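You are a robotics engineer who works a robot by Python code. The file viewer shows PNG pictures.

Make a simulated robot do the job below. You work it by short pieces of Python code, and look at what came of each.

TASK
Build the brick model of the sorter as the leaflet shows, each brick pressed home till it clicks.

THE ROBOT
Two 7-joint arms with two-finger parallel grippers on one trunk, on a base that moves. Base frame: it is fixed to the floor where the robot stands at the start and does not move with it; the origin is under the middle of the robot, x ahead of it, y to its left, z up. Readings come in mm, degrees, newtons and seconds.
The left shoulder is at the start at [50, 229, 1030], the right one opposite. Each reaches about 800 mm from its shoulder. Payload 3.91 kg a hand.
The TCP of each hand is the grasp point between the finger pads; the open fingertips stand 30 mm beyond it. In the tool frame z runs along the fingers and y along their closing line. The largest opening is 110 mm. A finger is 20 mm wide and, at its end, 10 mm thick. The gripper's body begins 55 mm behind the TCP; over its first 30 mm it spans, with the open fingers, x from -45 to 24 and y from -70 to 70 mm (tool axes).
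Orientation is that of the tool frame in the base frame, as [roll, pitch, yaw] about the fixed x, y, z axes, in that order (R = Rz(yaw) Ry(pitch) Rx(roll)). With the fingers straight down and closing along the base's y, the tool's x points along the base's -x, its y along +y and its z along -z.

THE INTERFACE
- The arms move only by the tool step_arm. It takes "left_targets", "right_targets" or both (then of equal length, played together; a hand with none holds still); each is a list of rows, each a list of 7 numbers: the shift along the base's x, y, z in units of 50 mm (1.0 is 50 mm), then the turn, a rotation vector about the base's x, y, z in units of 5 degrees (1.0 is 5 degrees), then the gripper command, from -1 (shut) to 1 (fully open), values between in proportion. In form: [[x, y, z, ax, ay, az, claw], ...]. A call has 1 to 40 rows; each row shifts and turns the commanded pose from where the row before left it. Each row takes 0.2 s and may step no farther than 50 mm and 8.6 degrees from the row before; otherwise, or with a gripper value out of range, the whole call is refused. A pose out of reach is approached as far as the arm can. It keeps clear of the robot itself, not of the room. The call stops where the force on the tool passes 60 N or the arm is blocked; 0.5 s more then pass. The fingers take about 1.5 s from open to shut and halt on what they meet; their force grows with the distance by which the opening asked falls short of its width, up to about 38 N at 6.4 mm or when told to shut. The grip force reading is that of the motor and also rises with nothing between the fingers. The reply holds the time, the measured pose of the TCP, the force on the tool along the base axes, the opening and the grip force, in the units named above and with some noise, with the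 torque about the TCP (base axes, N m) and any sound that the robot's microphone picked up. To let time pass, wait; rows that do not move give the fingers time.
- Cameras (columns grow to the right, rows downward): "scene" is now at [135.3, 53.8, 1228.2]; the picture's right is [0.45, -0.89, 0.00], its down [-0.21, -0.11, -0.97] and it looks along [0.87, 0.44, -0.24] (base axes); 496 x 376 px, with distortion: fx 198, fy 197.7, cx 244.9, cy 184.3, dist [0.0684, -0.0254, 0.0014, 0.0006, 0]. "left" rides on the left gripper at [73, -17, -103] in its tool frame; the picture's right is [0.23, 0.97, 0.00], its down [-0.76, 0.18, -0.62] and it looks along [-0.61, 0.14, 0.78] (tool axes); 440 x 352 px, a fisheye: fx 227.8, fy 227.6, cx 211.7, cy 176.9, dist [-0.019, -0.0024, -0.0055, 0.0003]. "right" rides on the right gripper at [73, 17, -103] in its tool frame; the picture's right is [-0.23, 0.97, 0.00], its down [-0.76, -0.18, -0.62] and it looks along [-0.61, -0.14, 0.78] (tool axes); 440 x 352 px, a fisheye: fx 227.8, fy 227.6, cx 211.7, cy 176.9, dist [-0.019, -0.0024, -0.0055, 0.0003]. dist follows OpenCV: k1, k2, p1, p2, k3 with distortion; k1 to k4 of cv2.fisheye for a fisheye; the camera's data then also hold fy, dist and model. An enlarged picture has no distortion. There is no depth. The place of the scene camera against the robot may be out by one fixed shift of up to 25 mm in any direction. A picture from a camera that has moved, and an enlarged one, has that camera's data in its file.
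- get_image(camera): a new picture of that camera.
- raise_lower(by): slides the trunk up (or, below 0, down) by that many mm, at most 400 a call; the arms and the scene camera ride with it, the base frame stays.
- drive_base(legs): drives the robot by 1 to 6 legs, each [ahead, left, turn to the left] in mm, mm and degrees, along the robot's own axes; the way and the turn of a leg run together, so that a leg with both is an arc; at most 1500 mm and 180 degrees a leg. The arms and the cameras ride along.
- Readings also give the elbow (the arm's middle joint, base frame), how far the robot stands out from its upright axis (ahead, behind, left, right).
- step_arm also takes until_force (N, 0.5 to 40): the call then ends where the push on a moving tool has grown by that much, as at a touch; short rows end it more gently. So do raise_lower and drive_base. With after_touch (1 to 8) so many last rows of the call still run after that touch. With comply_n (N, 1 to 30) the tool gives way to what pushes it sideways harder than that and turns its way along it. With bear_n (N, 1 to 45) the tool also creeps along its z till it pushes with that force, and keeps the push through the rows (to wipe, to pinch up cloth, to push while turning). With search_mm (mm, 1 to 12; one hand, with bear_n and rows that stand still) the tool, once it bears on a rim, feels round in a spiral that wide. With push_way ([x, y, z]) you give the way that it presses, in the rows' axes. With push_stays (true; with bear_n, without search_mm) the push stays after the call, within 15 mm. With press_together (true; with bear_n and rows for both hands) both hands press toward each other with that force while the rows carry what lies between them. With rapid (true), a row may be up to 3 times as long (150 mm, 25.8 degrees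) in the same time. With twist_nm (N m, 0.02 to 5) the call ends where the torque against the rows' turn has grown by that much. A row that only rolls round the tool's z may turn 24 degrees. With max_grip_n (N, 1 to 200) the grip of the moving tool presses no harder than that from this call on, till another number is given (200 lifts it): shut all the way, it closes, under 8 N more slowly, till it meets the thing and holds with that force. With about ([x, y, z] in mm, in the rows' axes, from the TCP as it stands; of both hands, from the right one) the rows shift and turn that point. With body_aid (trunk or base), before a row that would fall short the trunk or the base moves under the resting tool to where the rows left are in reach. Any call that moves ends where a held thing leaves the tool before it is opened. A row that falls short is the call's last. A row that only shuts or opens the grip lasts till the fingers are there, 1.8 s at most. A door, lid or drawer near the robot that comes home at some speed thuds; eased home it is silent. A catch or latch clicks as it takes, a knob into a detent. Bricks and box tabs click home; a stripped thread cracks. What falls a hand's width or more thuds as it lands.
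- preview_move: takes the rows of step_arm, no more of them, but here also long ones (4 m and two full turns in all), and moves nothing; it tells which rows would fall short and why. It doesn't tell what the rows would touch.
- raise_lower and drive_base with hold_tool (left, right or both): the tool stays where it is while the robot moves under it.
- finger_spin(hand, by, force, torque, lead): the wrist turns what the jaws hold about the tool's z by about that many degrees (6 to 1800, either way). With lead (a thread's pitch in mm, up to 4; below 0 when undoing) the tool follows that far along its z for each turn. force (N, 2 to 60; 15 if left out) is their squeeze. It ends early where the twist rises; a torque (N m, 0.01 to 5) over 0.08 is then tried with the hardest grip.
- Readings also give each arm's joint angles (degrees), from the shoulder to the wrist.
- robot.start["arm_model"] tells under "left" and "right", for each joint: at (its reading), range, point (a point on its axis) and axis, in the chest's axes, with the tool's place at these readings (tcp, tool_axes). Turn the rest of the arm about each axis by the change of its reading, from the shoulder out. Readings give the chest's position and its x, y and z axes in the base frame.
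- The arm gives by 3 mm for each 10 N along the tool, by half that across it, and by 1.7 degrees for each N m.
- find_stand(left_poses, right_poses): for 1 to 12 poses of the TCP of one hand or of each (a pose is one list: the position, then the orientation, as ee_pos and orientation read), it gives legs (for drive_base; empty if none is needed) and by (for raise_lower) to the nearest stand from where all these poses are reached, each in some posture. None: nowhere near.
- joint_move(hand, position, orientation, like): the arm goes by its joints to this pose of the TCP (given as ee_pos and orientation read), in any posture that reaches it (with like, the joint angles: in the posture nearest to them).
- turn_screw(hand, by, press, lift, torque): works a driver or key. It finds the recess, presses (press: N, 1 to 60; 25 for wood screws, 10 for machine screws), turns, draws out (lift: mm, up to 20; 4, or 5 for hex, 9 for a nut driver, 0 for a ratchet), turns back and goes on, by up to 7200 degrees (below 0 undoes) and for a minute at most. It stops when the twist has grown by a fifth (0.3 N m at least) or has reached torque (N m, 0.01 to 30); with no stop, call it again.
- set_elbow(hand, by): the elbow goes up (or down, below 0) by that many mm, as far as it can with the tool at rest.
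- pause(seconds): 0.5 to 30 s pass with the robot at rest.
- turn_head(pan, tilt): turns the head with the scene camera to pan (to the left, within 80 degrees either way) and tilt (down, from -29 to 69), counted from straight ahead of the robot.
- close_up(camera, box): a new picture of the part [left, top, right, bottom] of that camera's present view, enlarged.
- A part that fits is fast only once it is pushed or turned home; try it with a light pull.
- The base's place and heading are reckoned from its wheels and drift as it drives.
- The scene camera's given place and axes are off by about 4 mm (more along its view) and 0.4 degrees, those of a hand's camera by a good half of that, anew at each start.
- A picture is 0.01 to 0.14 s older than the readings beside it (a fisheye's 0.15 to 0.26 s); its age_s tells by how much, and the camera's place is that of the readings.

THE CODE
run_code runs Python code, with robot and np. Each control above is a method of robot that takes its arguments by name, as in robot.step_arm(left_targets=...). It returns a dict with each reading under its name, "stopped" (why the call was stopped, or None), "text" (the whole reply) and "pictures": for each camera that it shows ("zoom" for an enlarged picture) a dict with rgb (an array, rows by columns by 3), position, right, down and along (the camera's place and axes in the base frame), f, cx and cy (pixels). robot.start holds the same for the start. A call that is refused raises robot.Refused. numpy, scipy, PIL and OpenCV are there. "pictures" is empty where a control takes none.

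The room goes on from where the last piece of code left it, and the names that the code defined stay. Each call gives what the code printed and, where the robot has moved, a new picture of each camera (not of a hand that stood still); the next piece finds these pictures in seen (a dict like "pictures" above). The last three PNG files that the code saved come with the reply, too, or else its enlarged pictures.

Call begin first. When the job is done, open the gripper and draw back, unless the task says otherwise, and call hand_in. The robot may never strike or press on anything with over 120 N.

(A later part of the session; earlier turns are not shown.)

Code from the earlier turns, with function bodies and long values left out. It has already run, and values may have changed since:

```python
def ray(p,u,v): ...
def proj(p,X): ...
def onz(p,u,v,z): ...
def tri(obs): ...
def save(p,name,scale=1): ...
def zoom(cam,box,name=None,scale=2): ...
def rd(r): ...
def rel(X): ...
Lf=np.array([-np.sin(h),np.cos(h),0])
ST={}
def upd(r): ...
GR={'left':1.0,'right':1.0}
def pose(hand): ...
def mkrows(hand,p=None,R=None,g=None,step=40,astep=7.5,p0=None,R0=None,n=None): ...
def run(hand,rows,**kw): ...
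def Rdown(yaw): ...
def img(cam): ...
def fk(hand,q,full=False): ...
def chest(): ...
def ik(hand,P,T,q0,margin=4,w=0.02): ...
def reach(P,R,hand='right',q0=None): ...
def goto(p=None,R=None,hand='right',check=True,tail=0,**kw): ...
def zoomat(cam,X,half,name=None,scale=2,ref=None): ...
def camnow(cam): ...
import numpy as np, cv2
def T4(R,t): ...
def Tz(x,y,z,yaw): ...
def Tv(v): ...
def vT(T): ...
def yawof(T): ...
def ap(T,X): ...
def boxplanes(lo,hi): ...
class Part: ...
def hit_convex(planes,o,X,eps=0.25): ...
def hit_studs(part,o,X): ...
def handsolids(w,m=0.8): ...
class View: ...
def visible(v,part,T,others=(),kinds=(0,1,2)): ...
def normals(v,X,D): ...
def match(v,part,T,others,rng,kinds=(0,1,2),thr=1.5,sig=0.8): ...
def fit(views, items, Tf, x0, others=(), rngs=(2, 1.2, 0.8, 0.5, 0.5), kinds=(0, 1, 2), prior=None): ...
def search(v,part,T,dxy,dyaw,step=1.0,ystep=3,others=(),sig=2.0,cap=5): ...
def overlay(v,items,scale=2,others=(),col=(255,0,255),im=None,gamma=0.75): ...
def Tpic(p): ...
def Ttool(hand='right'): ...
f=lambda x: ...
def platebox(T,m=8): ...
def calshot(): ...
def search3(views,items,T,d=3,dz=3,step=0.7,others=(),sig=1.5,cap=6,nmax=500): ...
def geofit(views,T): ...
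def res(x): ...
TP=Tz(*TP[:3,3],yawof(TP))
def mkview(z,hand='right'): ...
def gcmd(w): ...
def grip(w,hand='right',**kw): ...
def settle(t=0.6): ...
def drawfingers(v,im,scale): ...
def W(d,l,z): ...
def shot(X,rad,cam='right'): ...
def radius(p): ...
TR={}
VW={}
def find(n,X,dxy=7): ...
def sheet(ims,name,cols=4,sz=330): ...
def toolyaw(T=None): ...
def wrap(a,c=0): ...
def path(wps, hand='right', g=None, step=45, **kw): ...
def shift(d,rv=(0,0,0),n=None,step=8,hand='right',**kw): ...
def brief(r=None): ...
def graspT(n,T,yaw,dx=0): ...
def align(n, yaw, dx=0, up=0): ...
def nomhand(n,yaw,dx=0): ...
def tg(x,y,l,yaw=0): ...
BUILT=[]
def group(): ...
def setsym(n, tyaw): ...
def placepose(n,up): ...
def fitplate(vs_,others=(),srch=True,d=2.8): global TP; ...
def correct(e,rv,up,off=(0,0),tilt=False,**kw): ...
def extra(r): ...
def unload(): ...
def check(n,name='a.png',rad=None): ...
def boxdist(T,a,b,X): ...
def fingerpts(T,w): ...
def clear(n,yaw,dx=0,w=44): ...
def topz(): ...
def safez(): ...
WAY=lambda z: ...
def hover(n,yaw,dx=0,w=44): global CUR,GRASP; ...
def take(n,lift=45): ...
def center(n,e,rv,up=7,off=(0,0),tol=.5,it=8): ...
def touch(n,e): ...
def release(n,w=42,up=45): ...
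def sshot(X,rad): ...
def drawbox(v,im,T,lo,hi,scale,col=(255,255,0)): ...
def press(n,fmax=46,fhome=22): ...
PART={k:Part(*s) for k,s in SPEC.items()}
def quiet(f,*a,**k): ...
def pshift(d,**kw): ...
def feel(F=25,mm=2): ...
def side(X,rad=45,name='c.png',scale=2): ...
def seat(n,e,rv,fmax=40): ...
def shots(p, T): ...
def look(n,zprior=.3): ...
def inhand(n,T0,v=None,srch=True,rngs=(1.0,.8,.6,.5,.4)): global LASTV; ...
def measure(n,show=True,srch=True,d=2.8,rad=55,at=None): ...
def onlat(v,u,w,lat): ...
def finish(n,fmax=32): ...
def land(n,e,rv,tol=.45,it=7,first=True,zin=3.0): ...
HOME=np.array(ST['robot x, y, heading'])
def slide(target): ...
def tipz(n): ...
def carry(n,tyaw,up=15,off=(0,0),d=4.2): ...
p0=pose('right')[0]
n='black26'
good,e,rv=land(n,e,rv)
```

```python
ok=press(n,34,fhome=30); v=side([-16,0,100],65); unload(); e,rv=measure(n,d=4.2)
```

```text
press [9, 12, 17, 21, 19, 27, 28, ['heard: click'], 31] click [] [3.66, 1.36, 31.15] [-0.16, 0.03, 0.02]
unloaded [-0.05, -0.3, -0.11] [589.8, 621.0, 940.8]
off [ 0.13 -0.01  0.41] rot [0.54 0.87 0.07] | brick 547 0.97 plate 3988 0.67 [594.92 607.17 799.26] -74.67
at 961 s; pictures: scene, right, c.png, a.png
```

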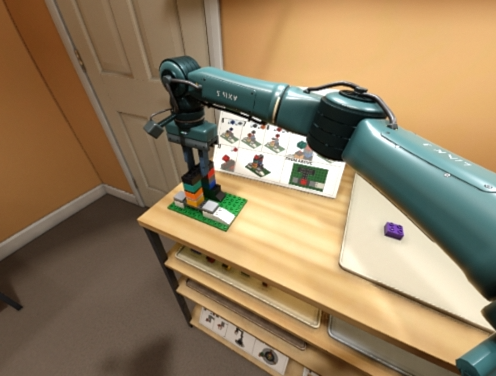

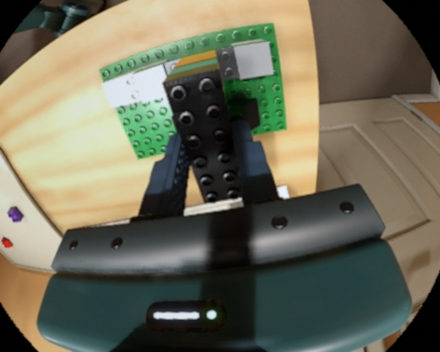

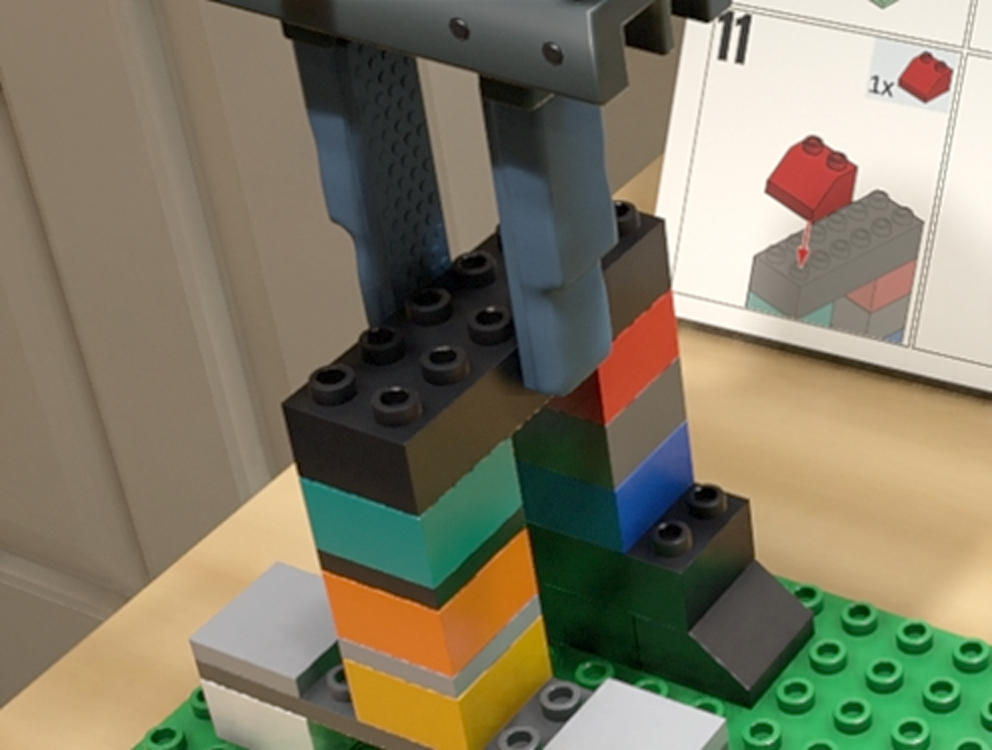

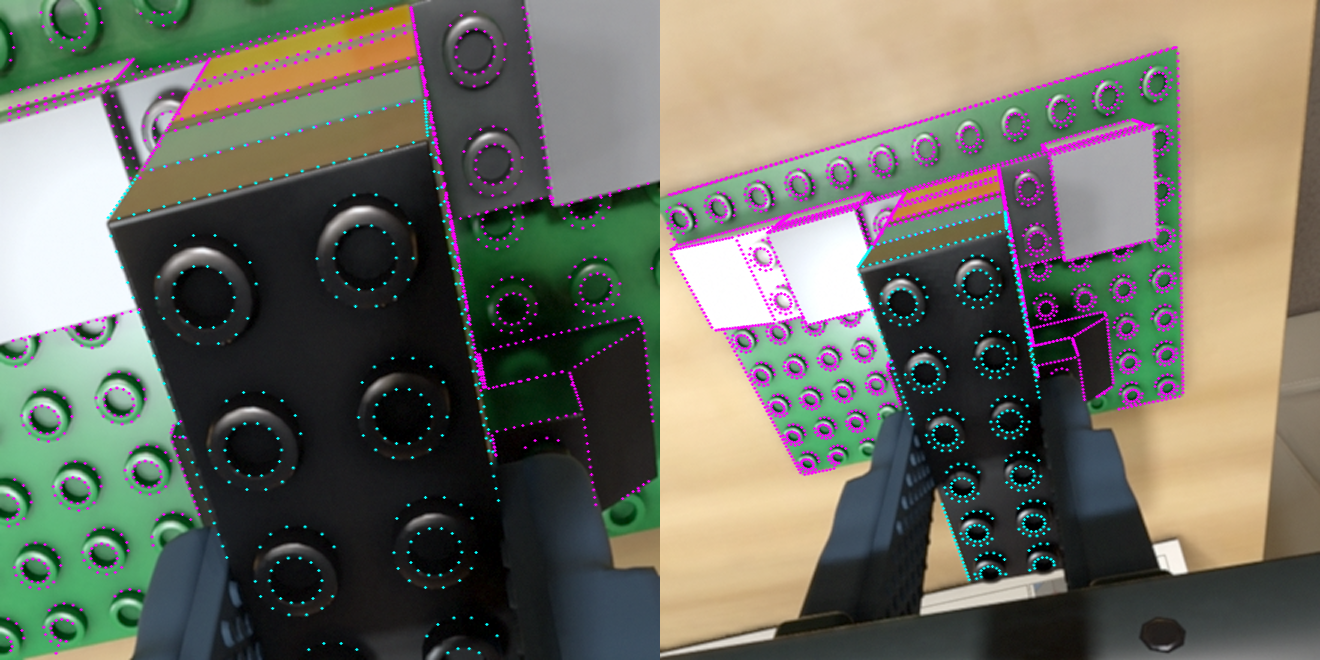

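```python
release(n)
n='rslope'; GR['right']=gcmd(44); p0=pose('right')[0]
path([(np.r_[p0[:2],max(p0[2],safez())],None),(WAY(960),-40),(np.r_[TR[n][:2,3],895],-95)]); settle()
find(n,TR[n][:3,3],8)
hover(n,-95,dx=-1); take(n); e,rv=carry(n,15.5,up=18)
```

```text
released []
check black26 [-0.03  0.06 -0.08 -0.06] {'n': 544, 'inl': 0.71, 'med': 0.155} plate [595.52 607.21 800.64] -74.57 {'n': 7022, 'inl': 0.57, 'med': 0.209}
rslope 2.62 [985.17   8.69 803.14] 84.0 {'n': 212, 'inl': 0.89, 'med': 0.063}
(-96, np.float64(193.2), 'purple', np.float64(119.2), 'ik', np.float64(0.0), array([ 72., -55.]))
look rslope [984.59   7.92 804.04] 84.0 {'n': 210, 'inl': 0.98, 'med': 0.066}
hover err [ 1.96 -3.76  2.61] [-0.24 -0.07 -0.05]
look rslope [984.65   7.96 803.93] 84.1 {'n': 204, 'inl': 0.98, 'med': 0.059}
  down err [-1.5   0.66 -3.51] [0.2  0.26 0.11] [0.3, 0.2, -0.14]
look rslope [984.87   8.21 802.72] 84.1 {'n': 206, 'inl': 0.97, 'med': 0.066}
  down err [-0.9  -0.15 -0.06] [-0.17  0.04  0.04] [0.01, -0.36, -0.06]
  grip 30.7 38.1 [-0.33, 0.05, -0.14] []
  lifted 30.7 [-0.24, 0.13, -0.02] []
  in hand [ 0.8   0.06 36.98] [ 0.15 -0.06  0.08  0.03 -0.91 -0.34] {'n': 139, 'inl': 0.98, 'med': 0.067}
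off [ 0.29  2.11 19.13] rot [-0.18  0.42  0.04] | brick 139 0.94 plate 3288 0.75 [593.37 606.02 799.82] -74.68
at 983 s; pictures: scene, right, b.png, a.png
```

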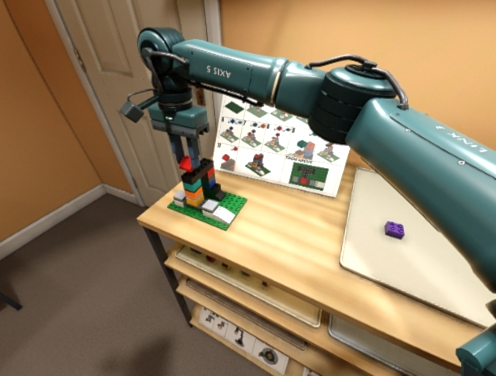

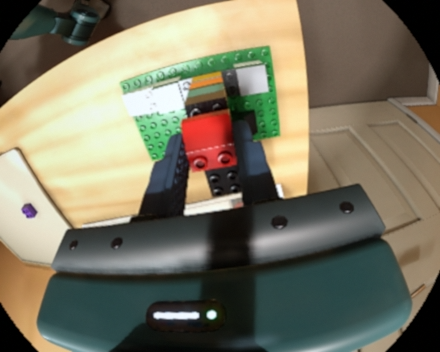

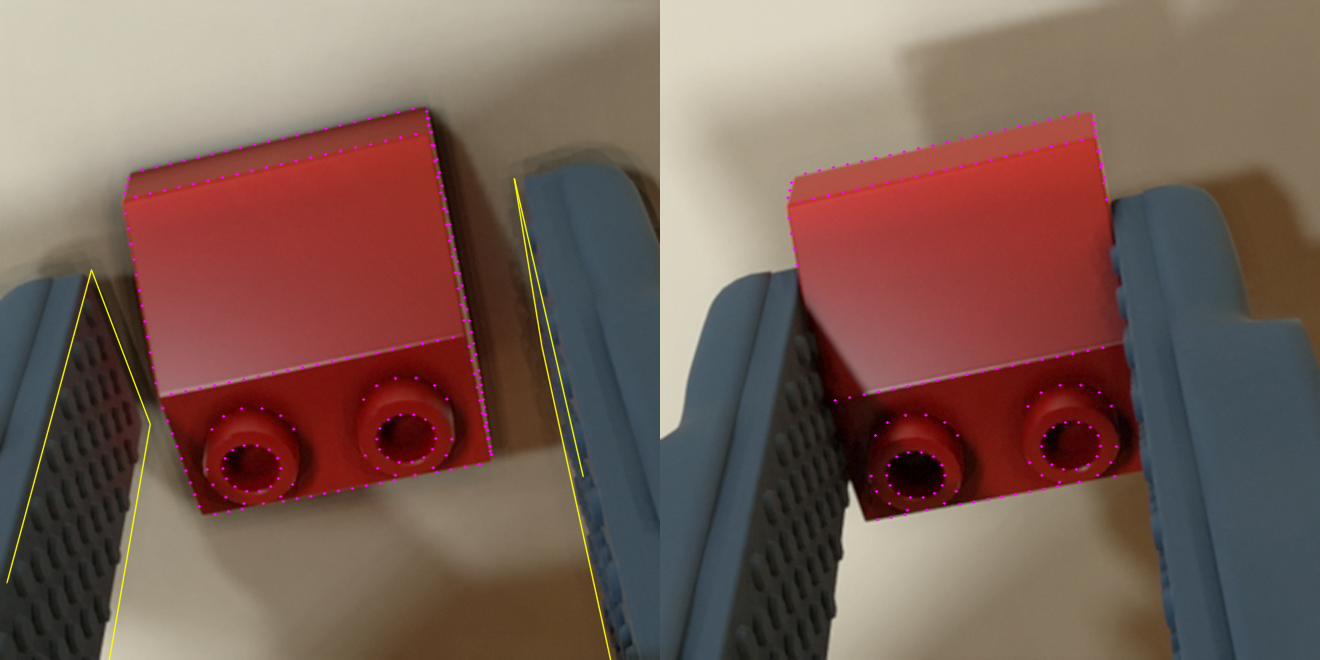

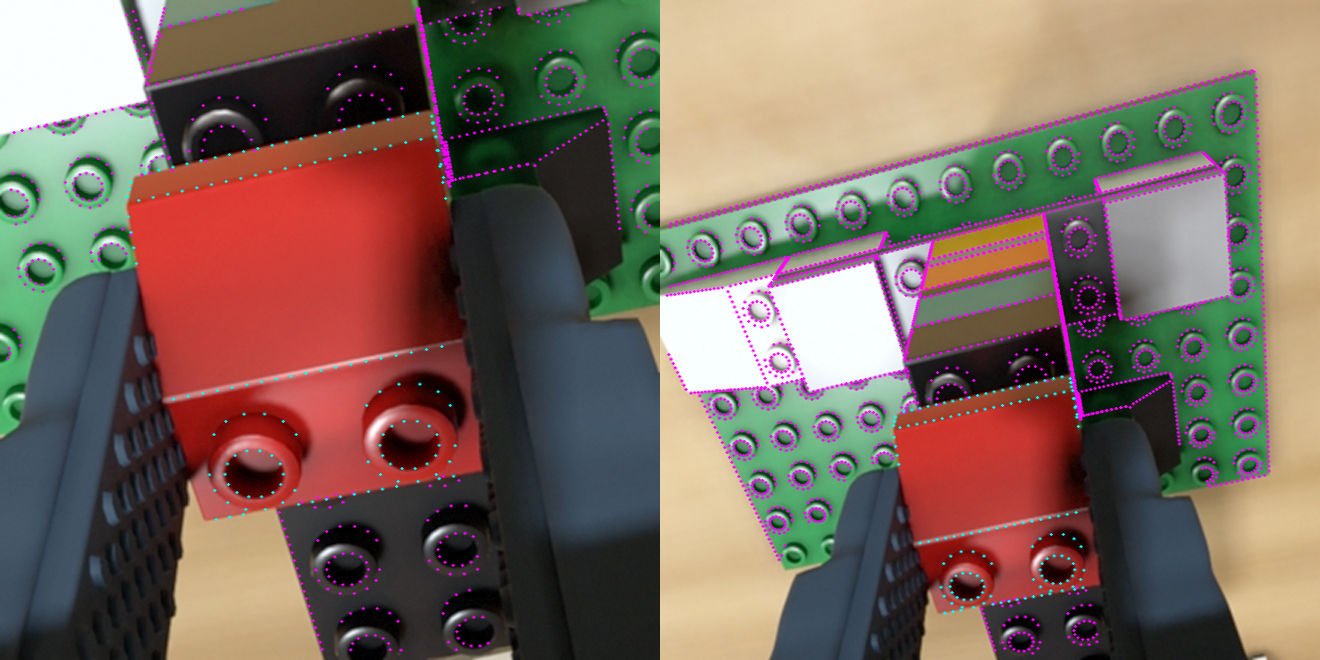

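```python
e,rv=center(n,e,rv,up=6.5,tol=.7,it=5); good,e,rv=land(n,e,rv); print(good)
if good: finish(n,30)
```

```text
off [-0.12 -0.52  6.19] rot [-0.02  0.9   0.04] | brick 140 0.94 plate 3198 0.74 [593.54 607.04 799.35] -74.73
off [-1.08 -0.62  4.04] rot [-0.07  0.78  0.07] | brick 144 0.92 plate 3101 0.75 [594.91 606.05 799.17] -74.66
touch [-0.07, 0.3, 2.26]
off [ 0.58 -0.09  3.32] rot [-0.16  0.54  0.02] | brick 142 0.92 plate 3225 0.77 [594.18 606.07 799.38] -74.66
    [-0.28, 0.02, 1.0]
off [ 0.57 -0.07  3.22] rot [-0.25  0.52  0.  ] | brick 142 0.94 plate 3222 0.76 [594.61 606.35 799.32] -74.64
    [-0.8, -0.81, 2.5]
off [ 0.57 -0.08  3.2 ] rot [-0.22  0.49 -0.01] | brick 142 0.92 plate 3225 0.76 [594.65 606.35 799.39] -74.64
    [-0.55, -0.6, 2.58]
True
press [8, 9, 13, ['heard: click'], 17, 22, 26] click [] [0.38, -1.28, 24.94] [-0.24, 0.06, -0.01]
unloaded [0.34, -0.25, 2.53] [559.9, 615.0, 958.3]
off [ 0.46  0.01 -0.34] rot [-0.11  0.57 -0.03] | brick 142 0.94 plate 3262 0.78 [593.14 606.92 799.8 ] -74.6
released []
check rslope [-0.03  0.25 -0.36 -0.32] {'n': 190, 'inl': 0.9, 'med': 0.077} plate [594.39 607.11 799.17] -74.59 {'n': 6055, 'inl': 0.64, 'med': 0.174}
at 1004 s; pictures: scene, right, a.png
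```

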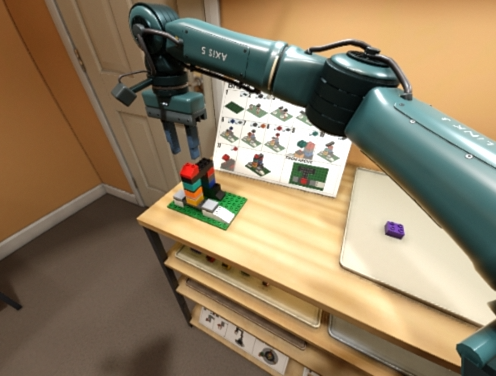

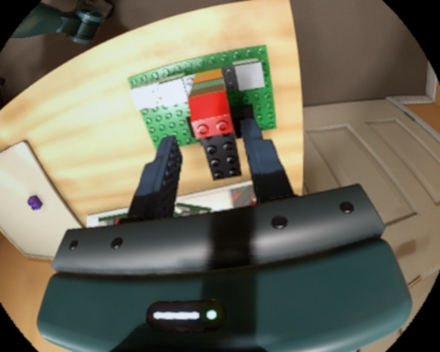

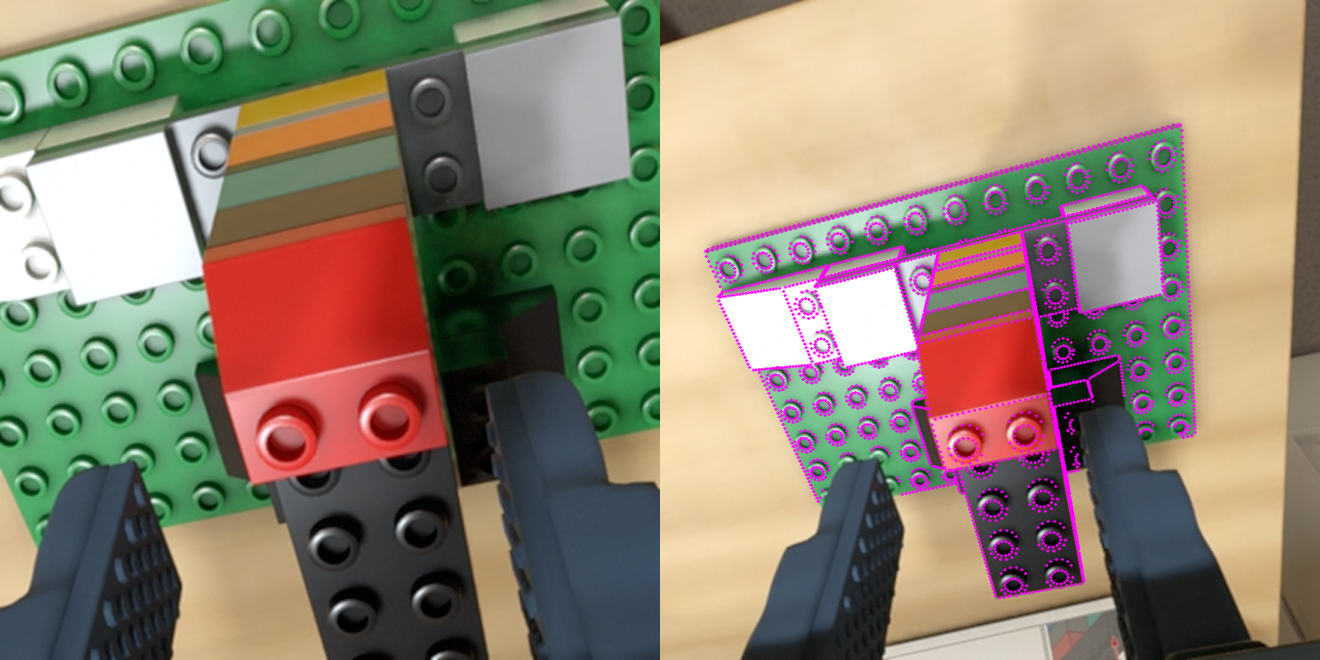

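```python
shift([0,0,25],step=12); grip(110)
path([(ap(TP,np.array([-16,20,0]))+[0,0,1045-799.6],-164.5)]); settle()
vb=shot(ap(TP,np.array([0,0,50.])),105); save(overlay(vb,[],2,gamma=.7),'b.png')
path([(W(480,-20,1045),-70),(W(520,-330,1000),-20)]); settle()
v=side([-5,0,62],125,'a.png',2.4)
z=zoom('scene',[225,135,335,198],'c.png',2.2)
print(brief(),BUILT,len(BUILT))
```

```text
{'ee_pos': [743.5, 131.4, 997.7], 'orientation': [179.7, -0.2, 159.8], 'contact_force': [-1.2, 0.3, 0.0], 'moment': [0.0, 0.0, 0.0], 'gripper_width': 109.8, 'grip_force': 0.0} ['whiteB', 'whiteA', 'black22', 'wslope', 'bslopeA', 'bslopeB', 'plate28', 'black24', 'yellow', 'tileA', 'tileB', 'blue', 'gplate', 'orange', 'dgray', 'bplate', 'red', 'teal', 'black26', 'rslope'] 20
at 1017 s; pictures: scene, right, b.png, a.png, c.png
```

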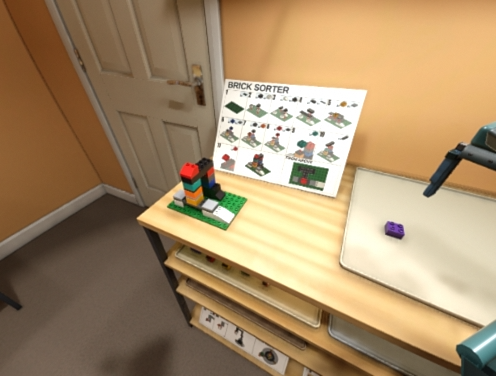

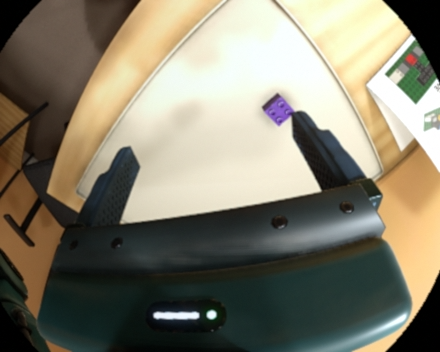

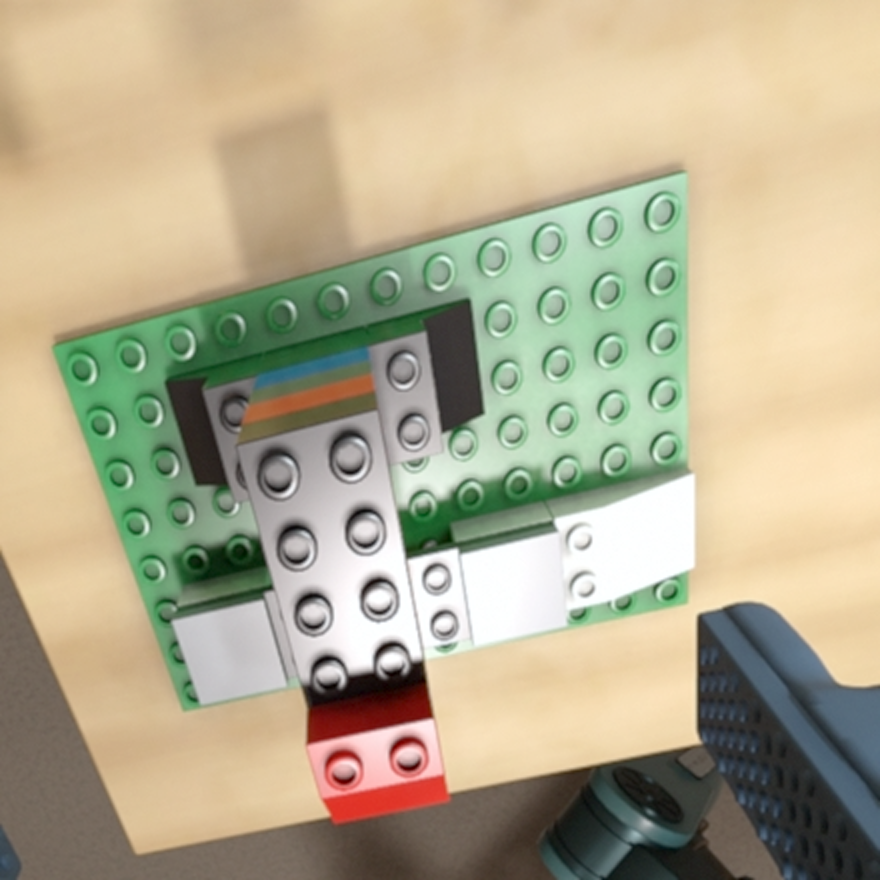

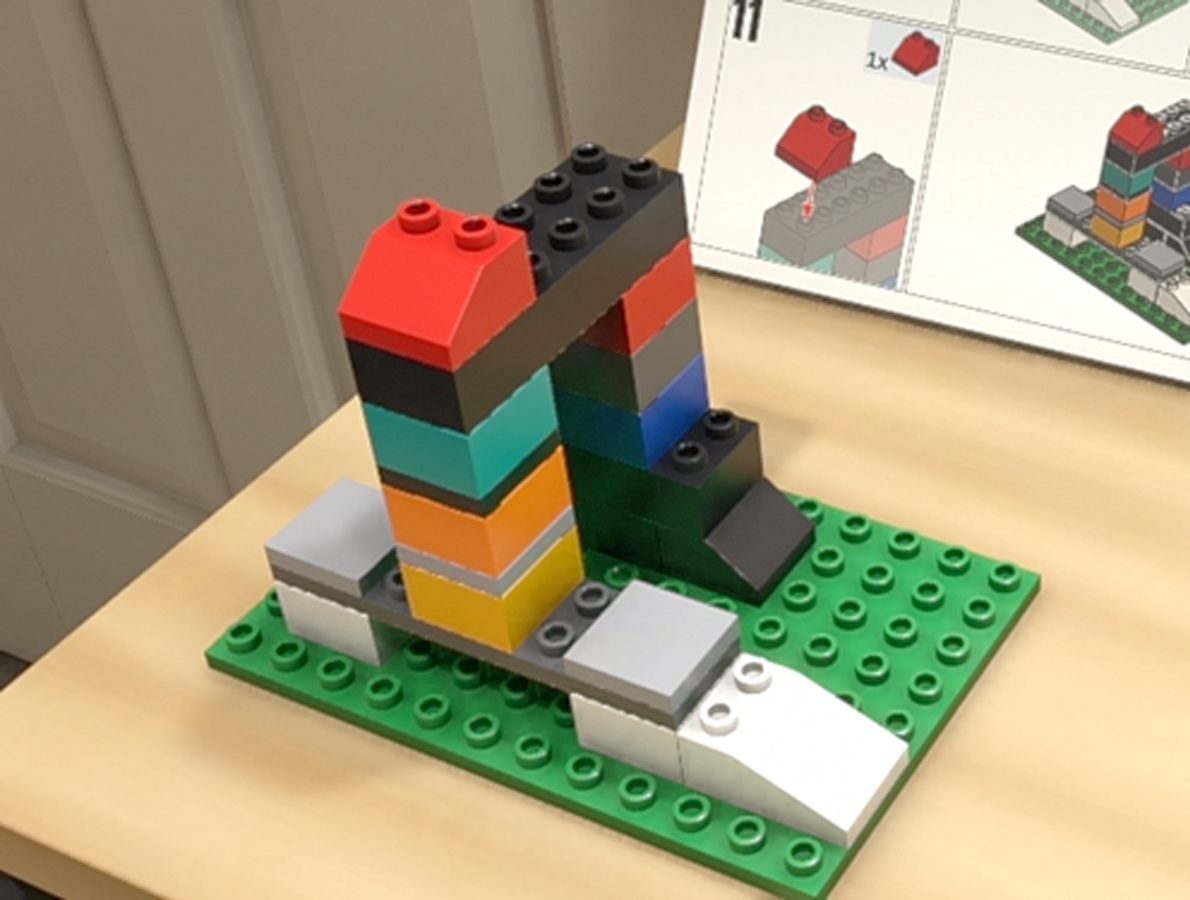

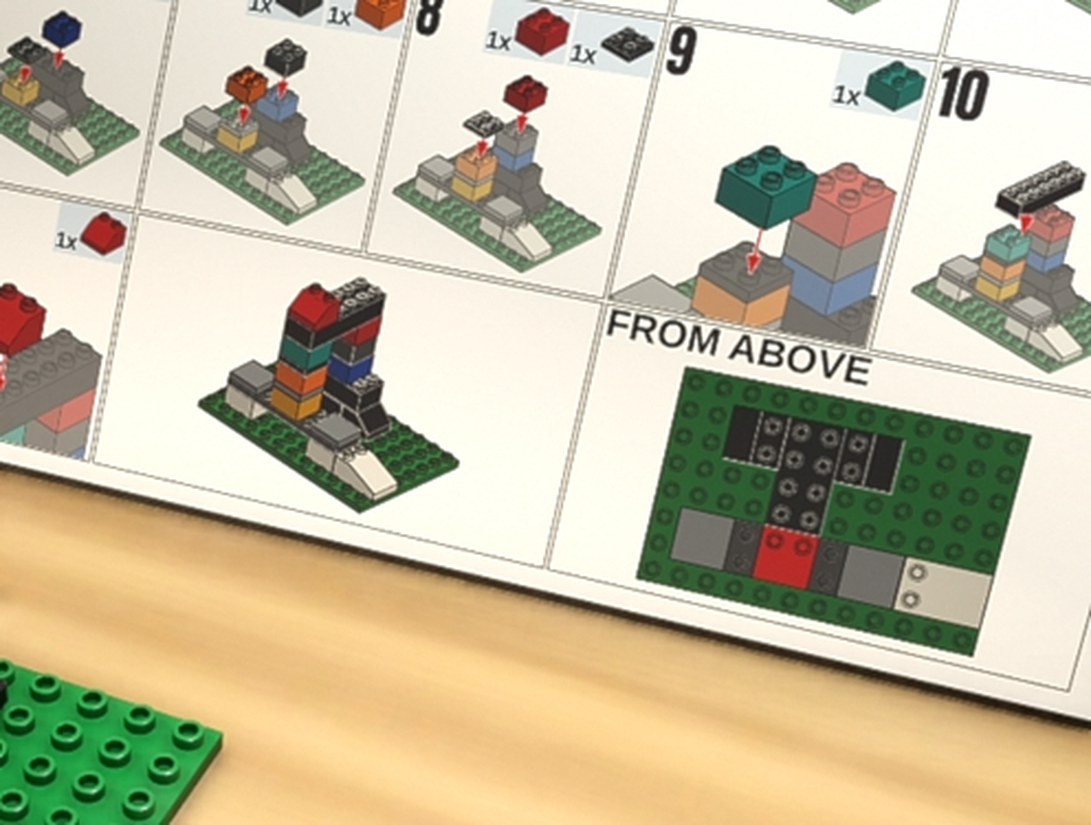

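Request:
hand_in()

```text
Handed in.
```

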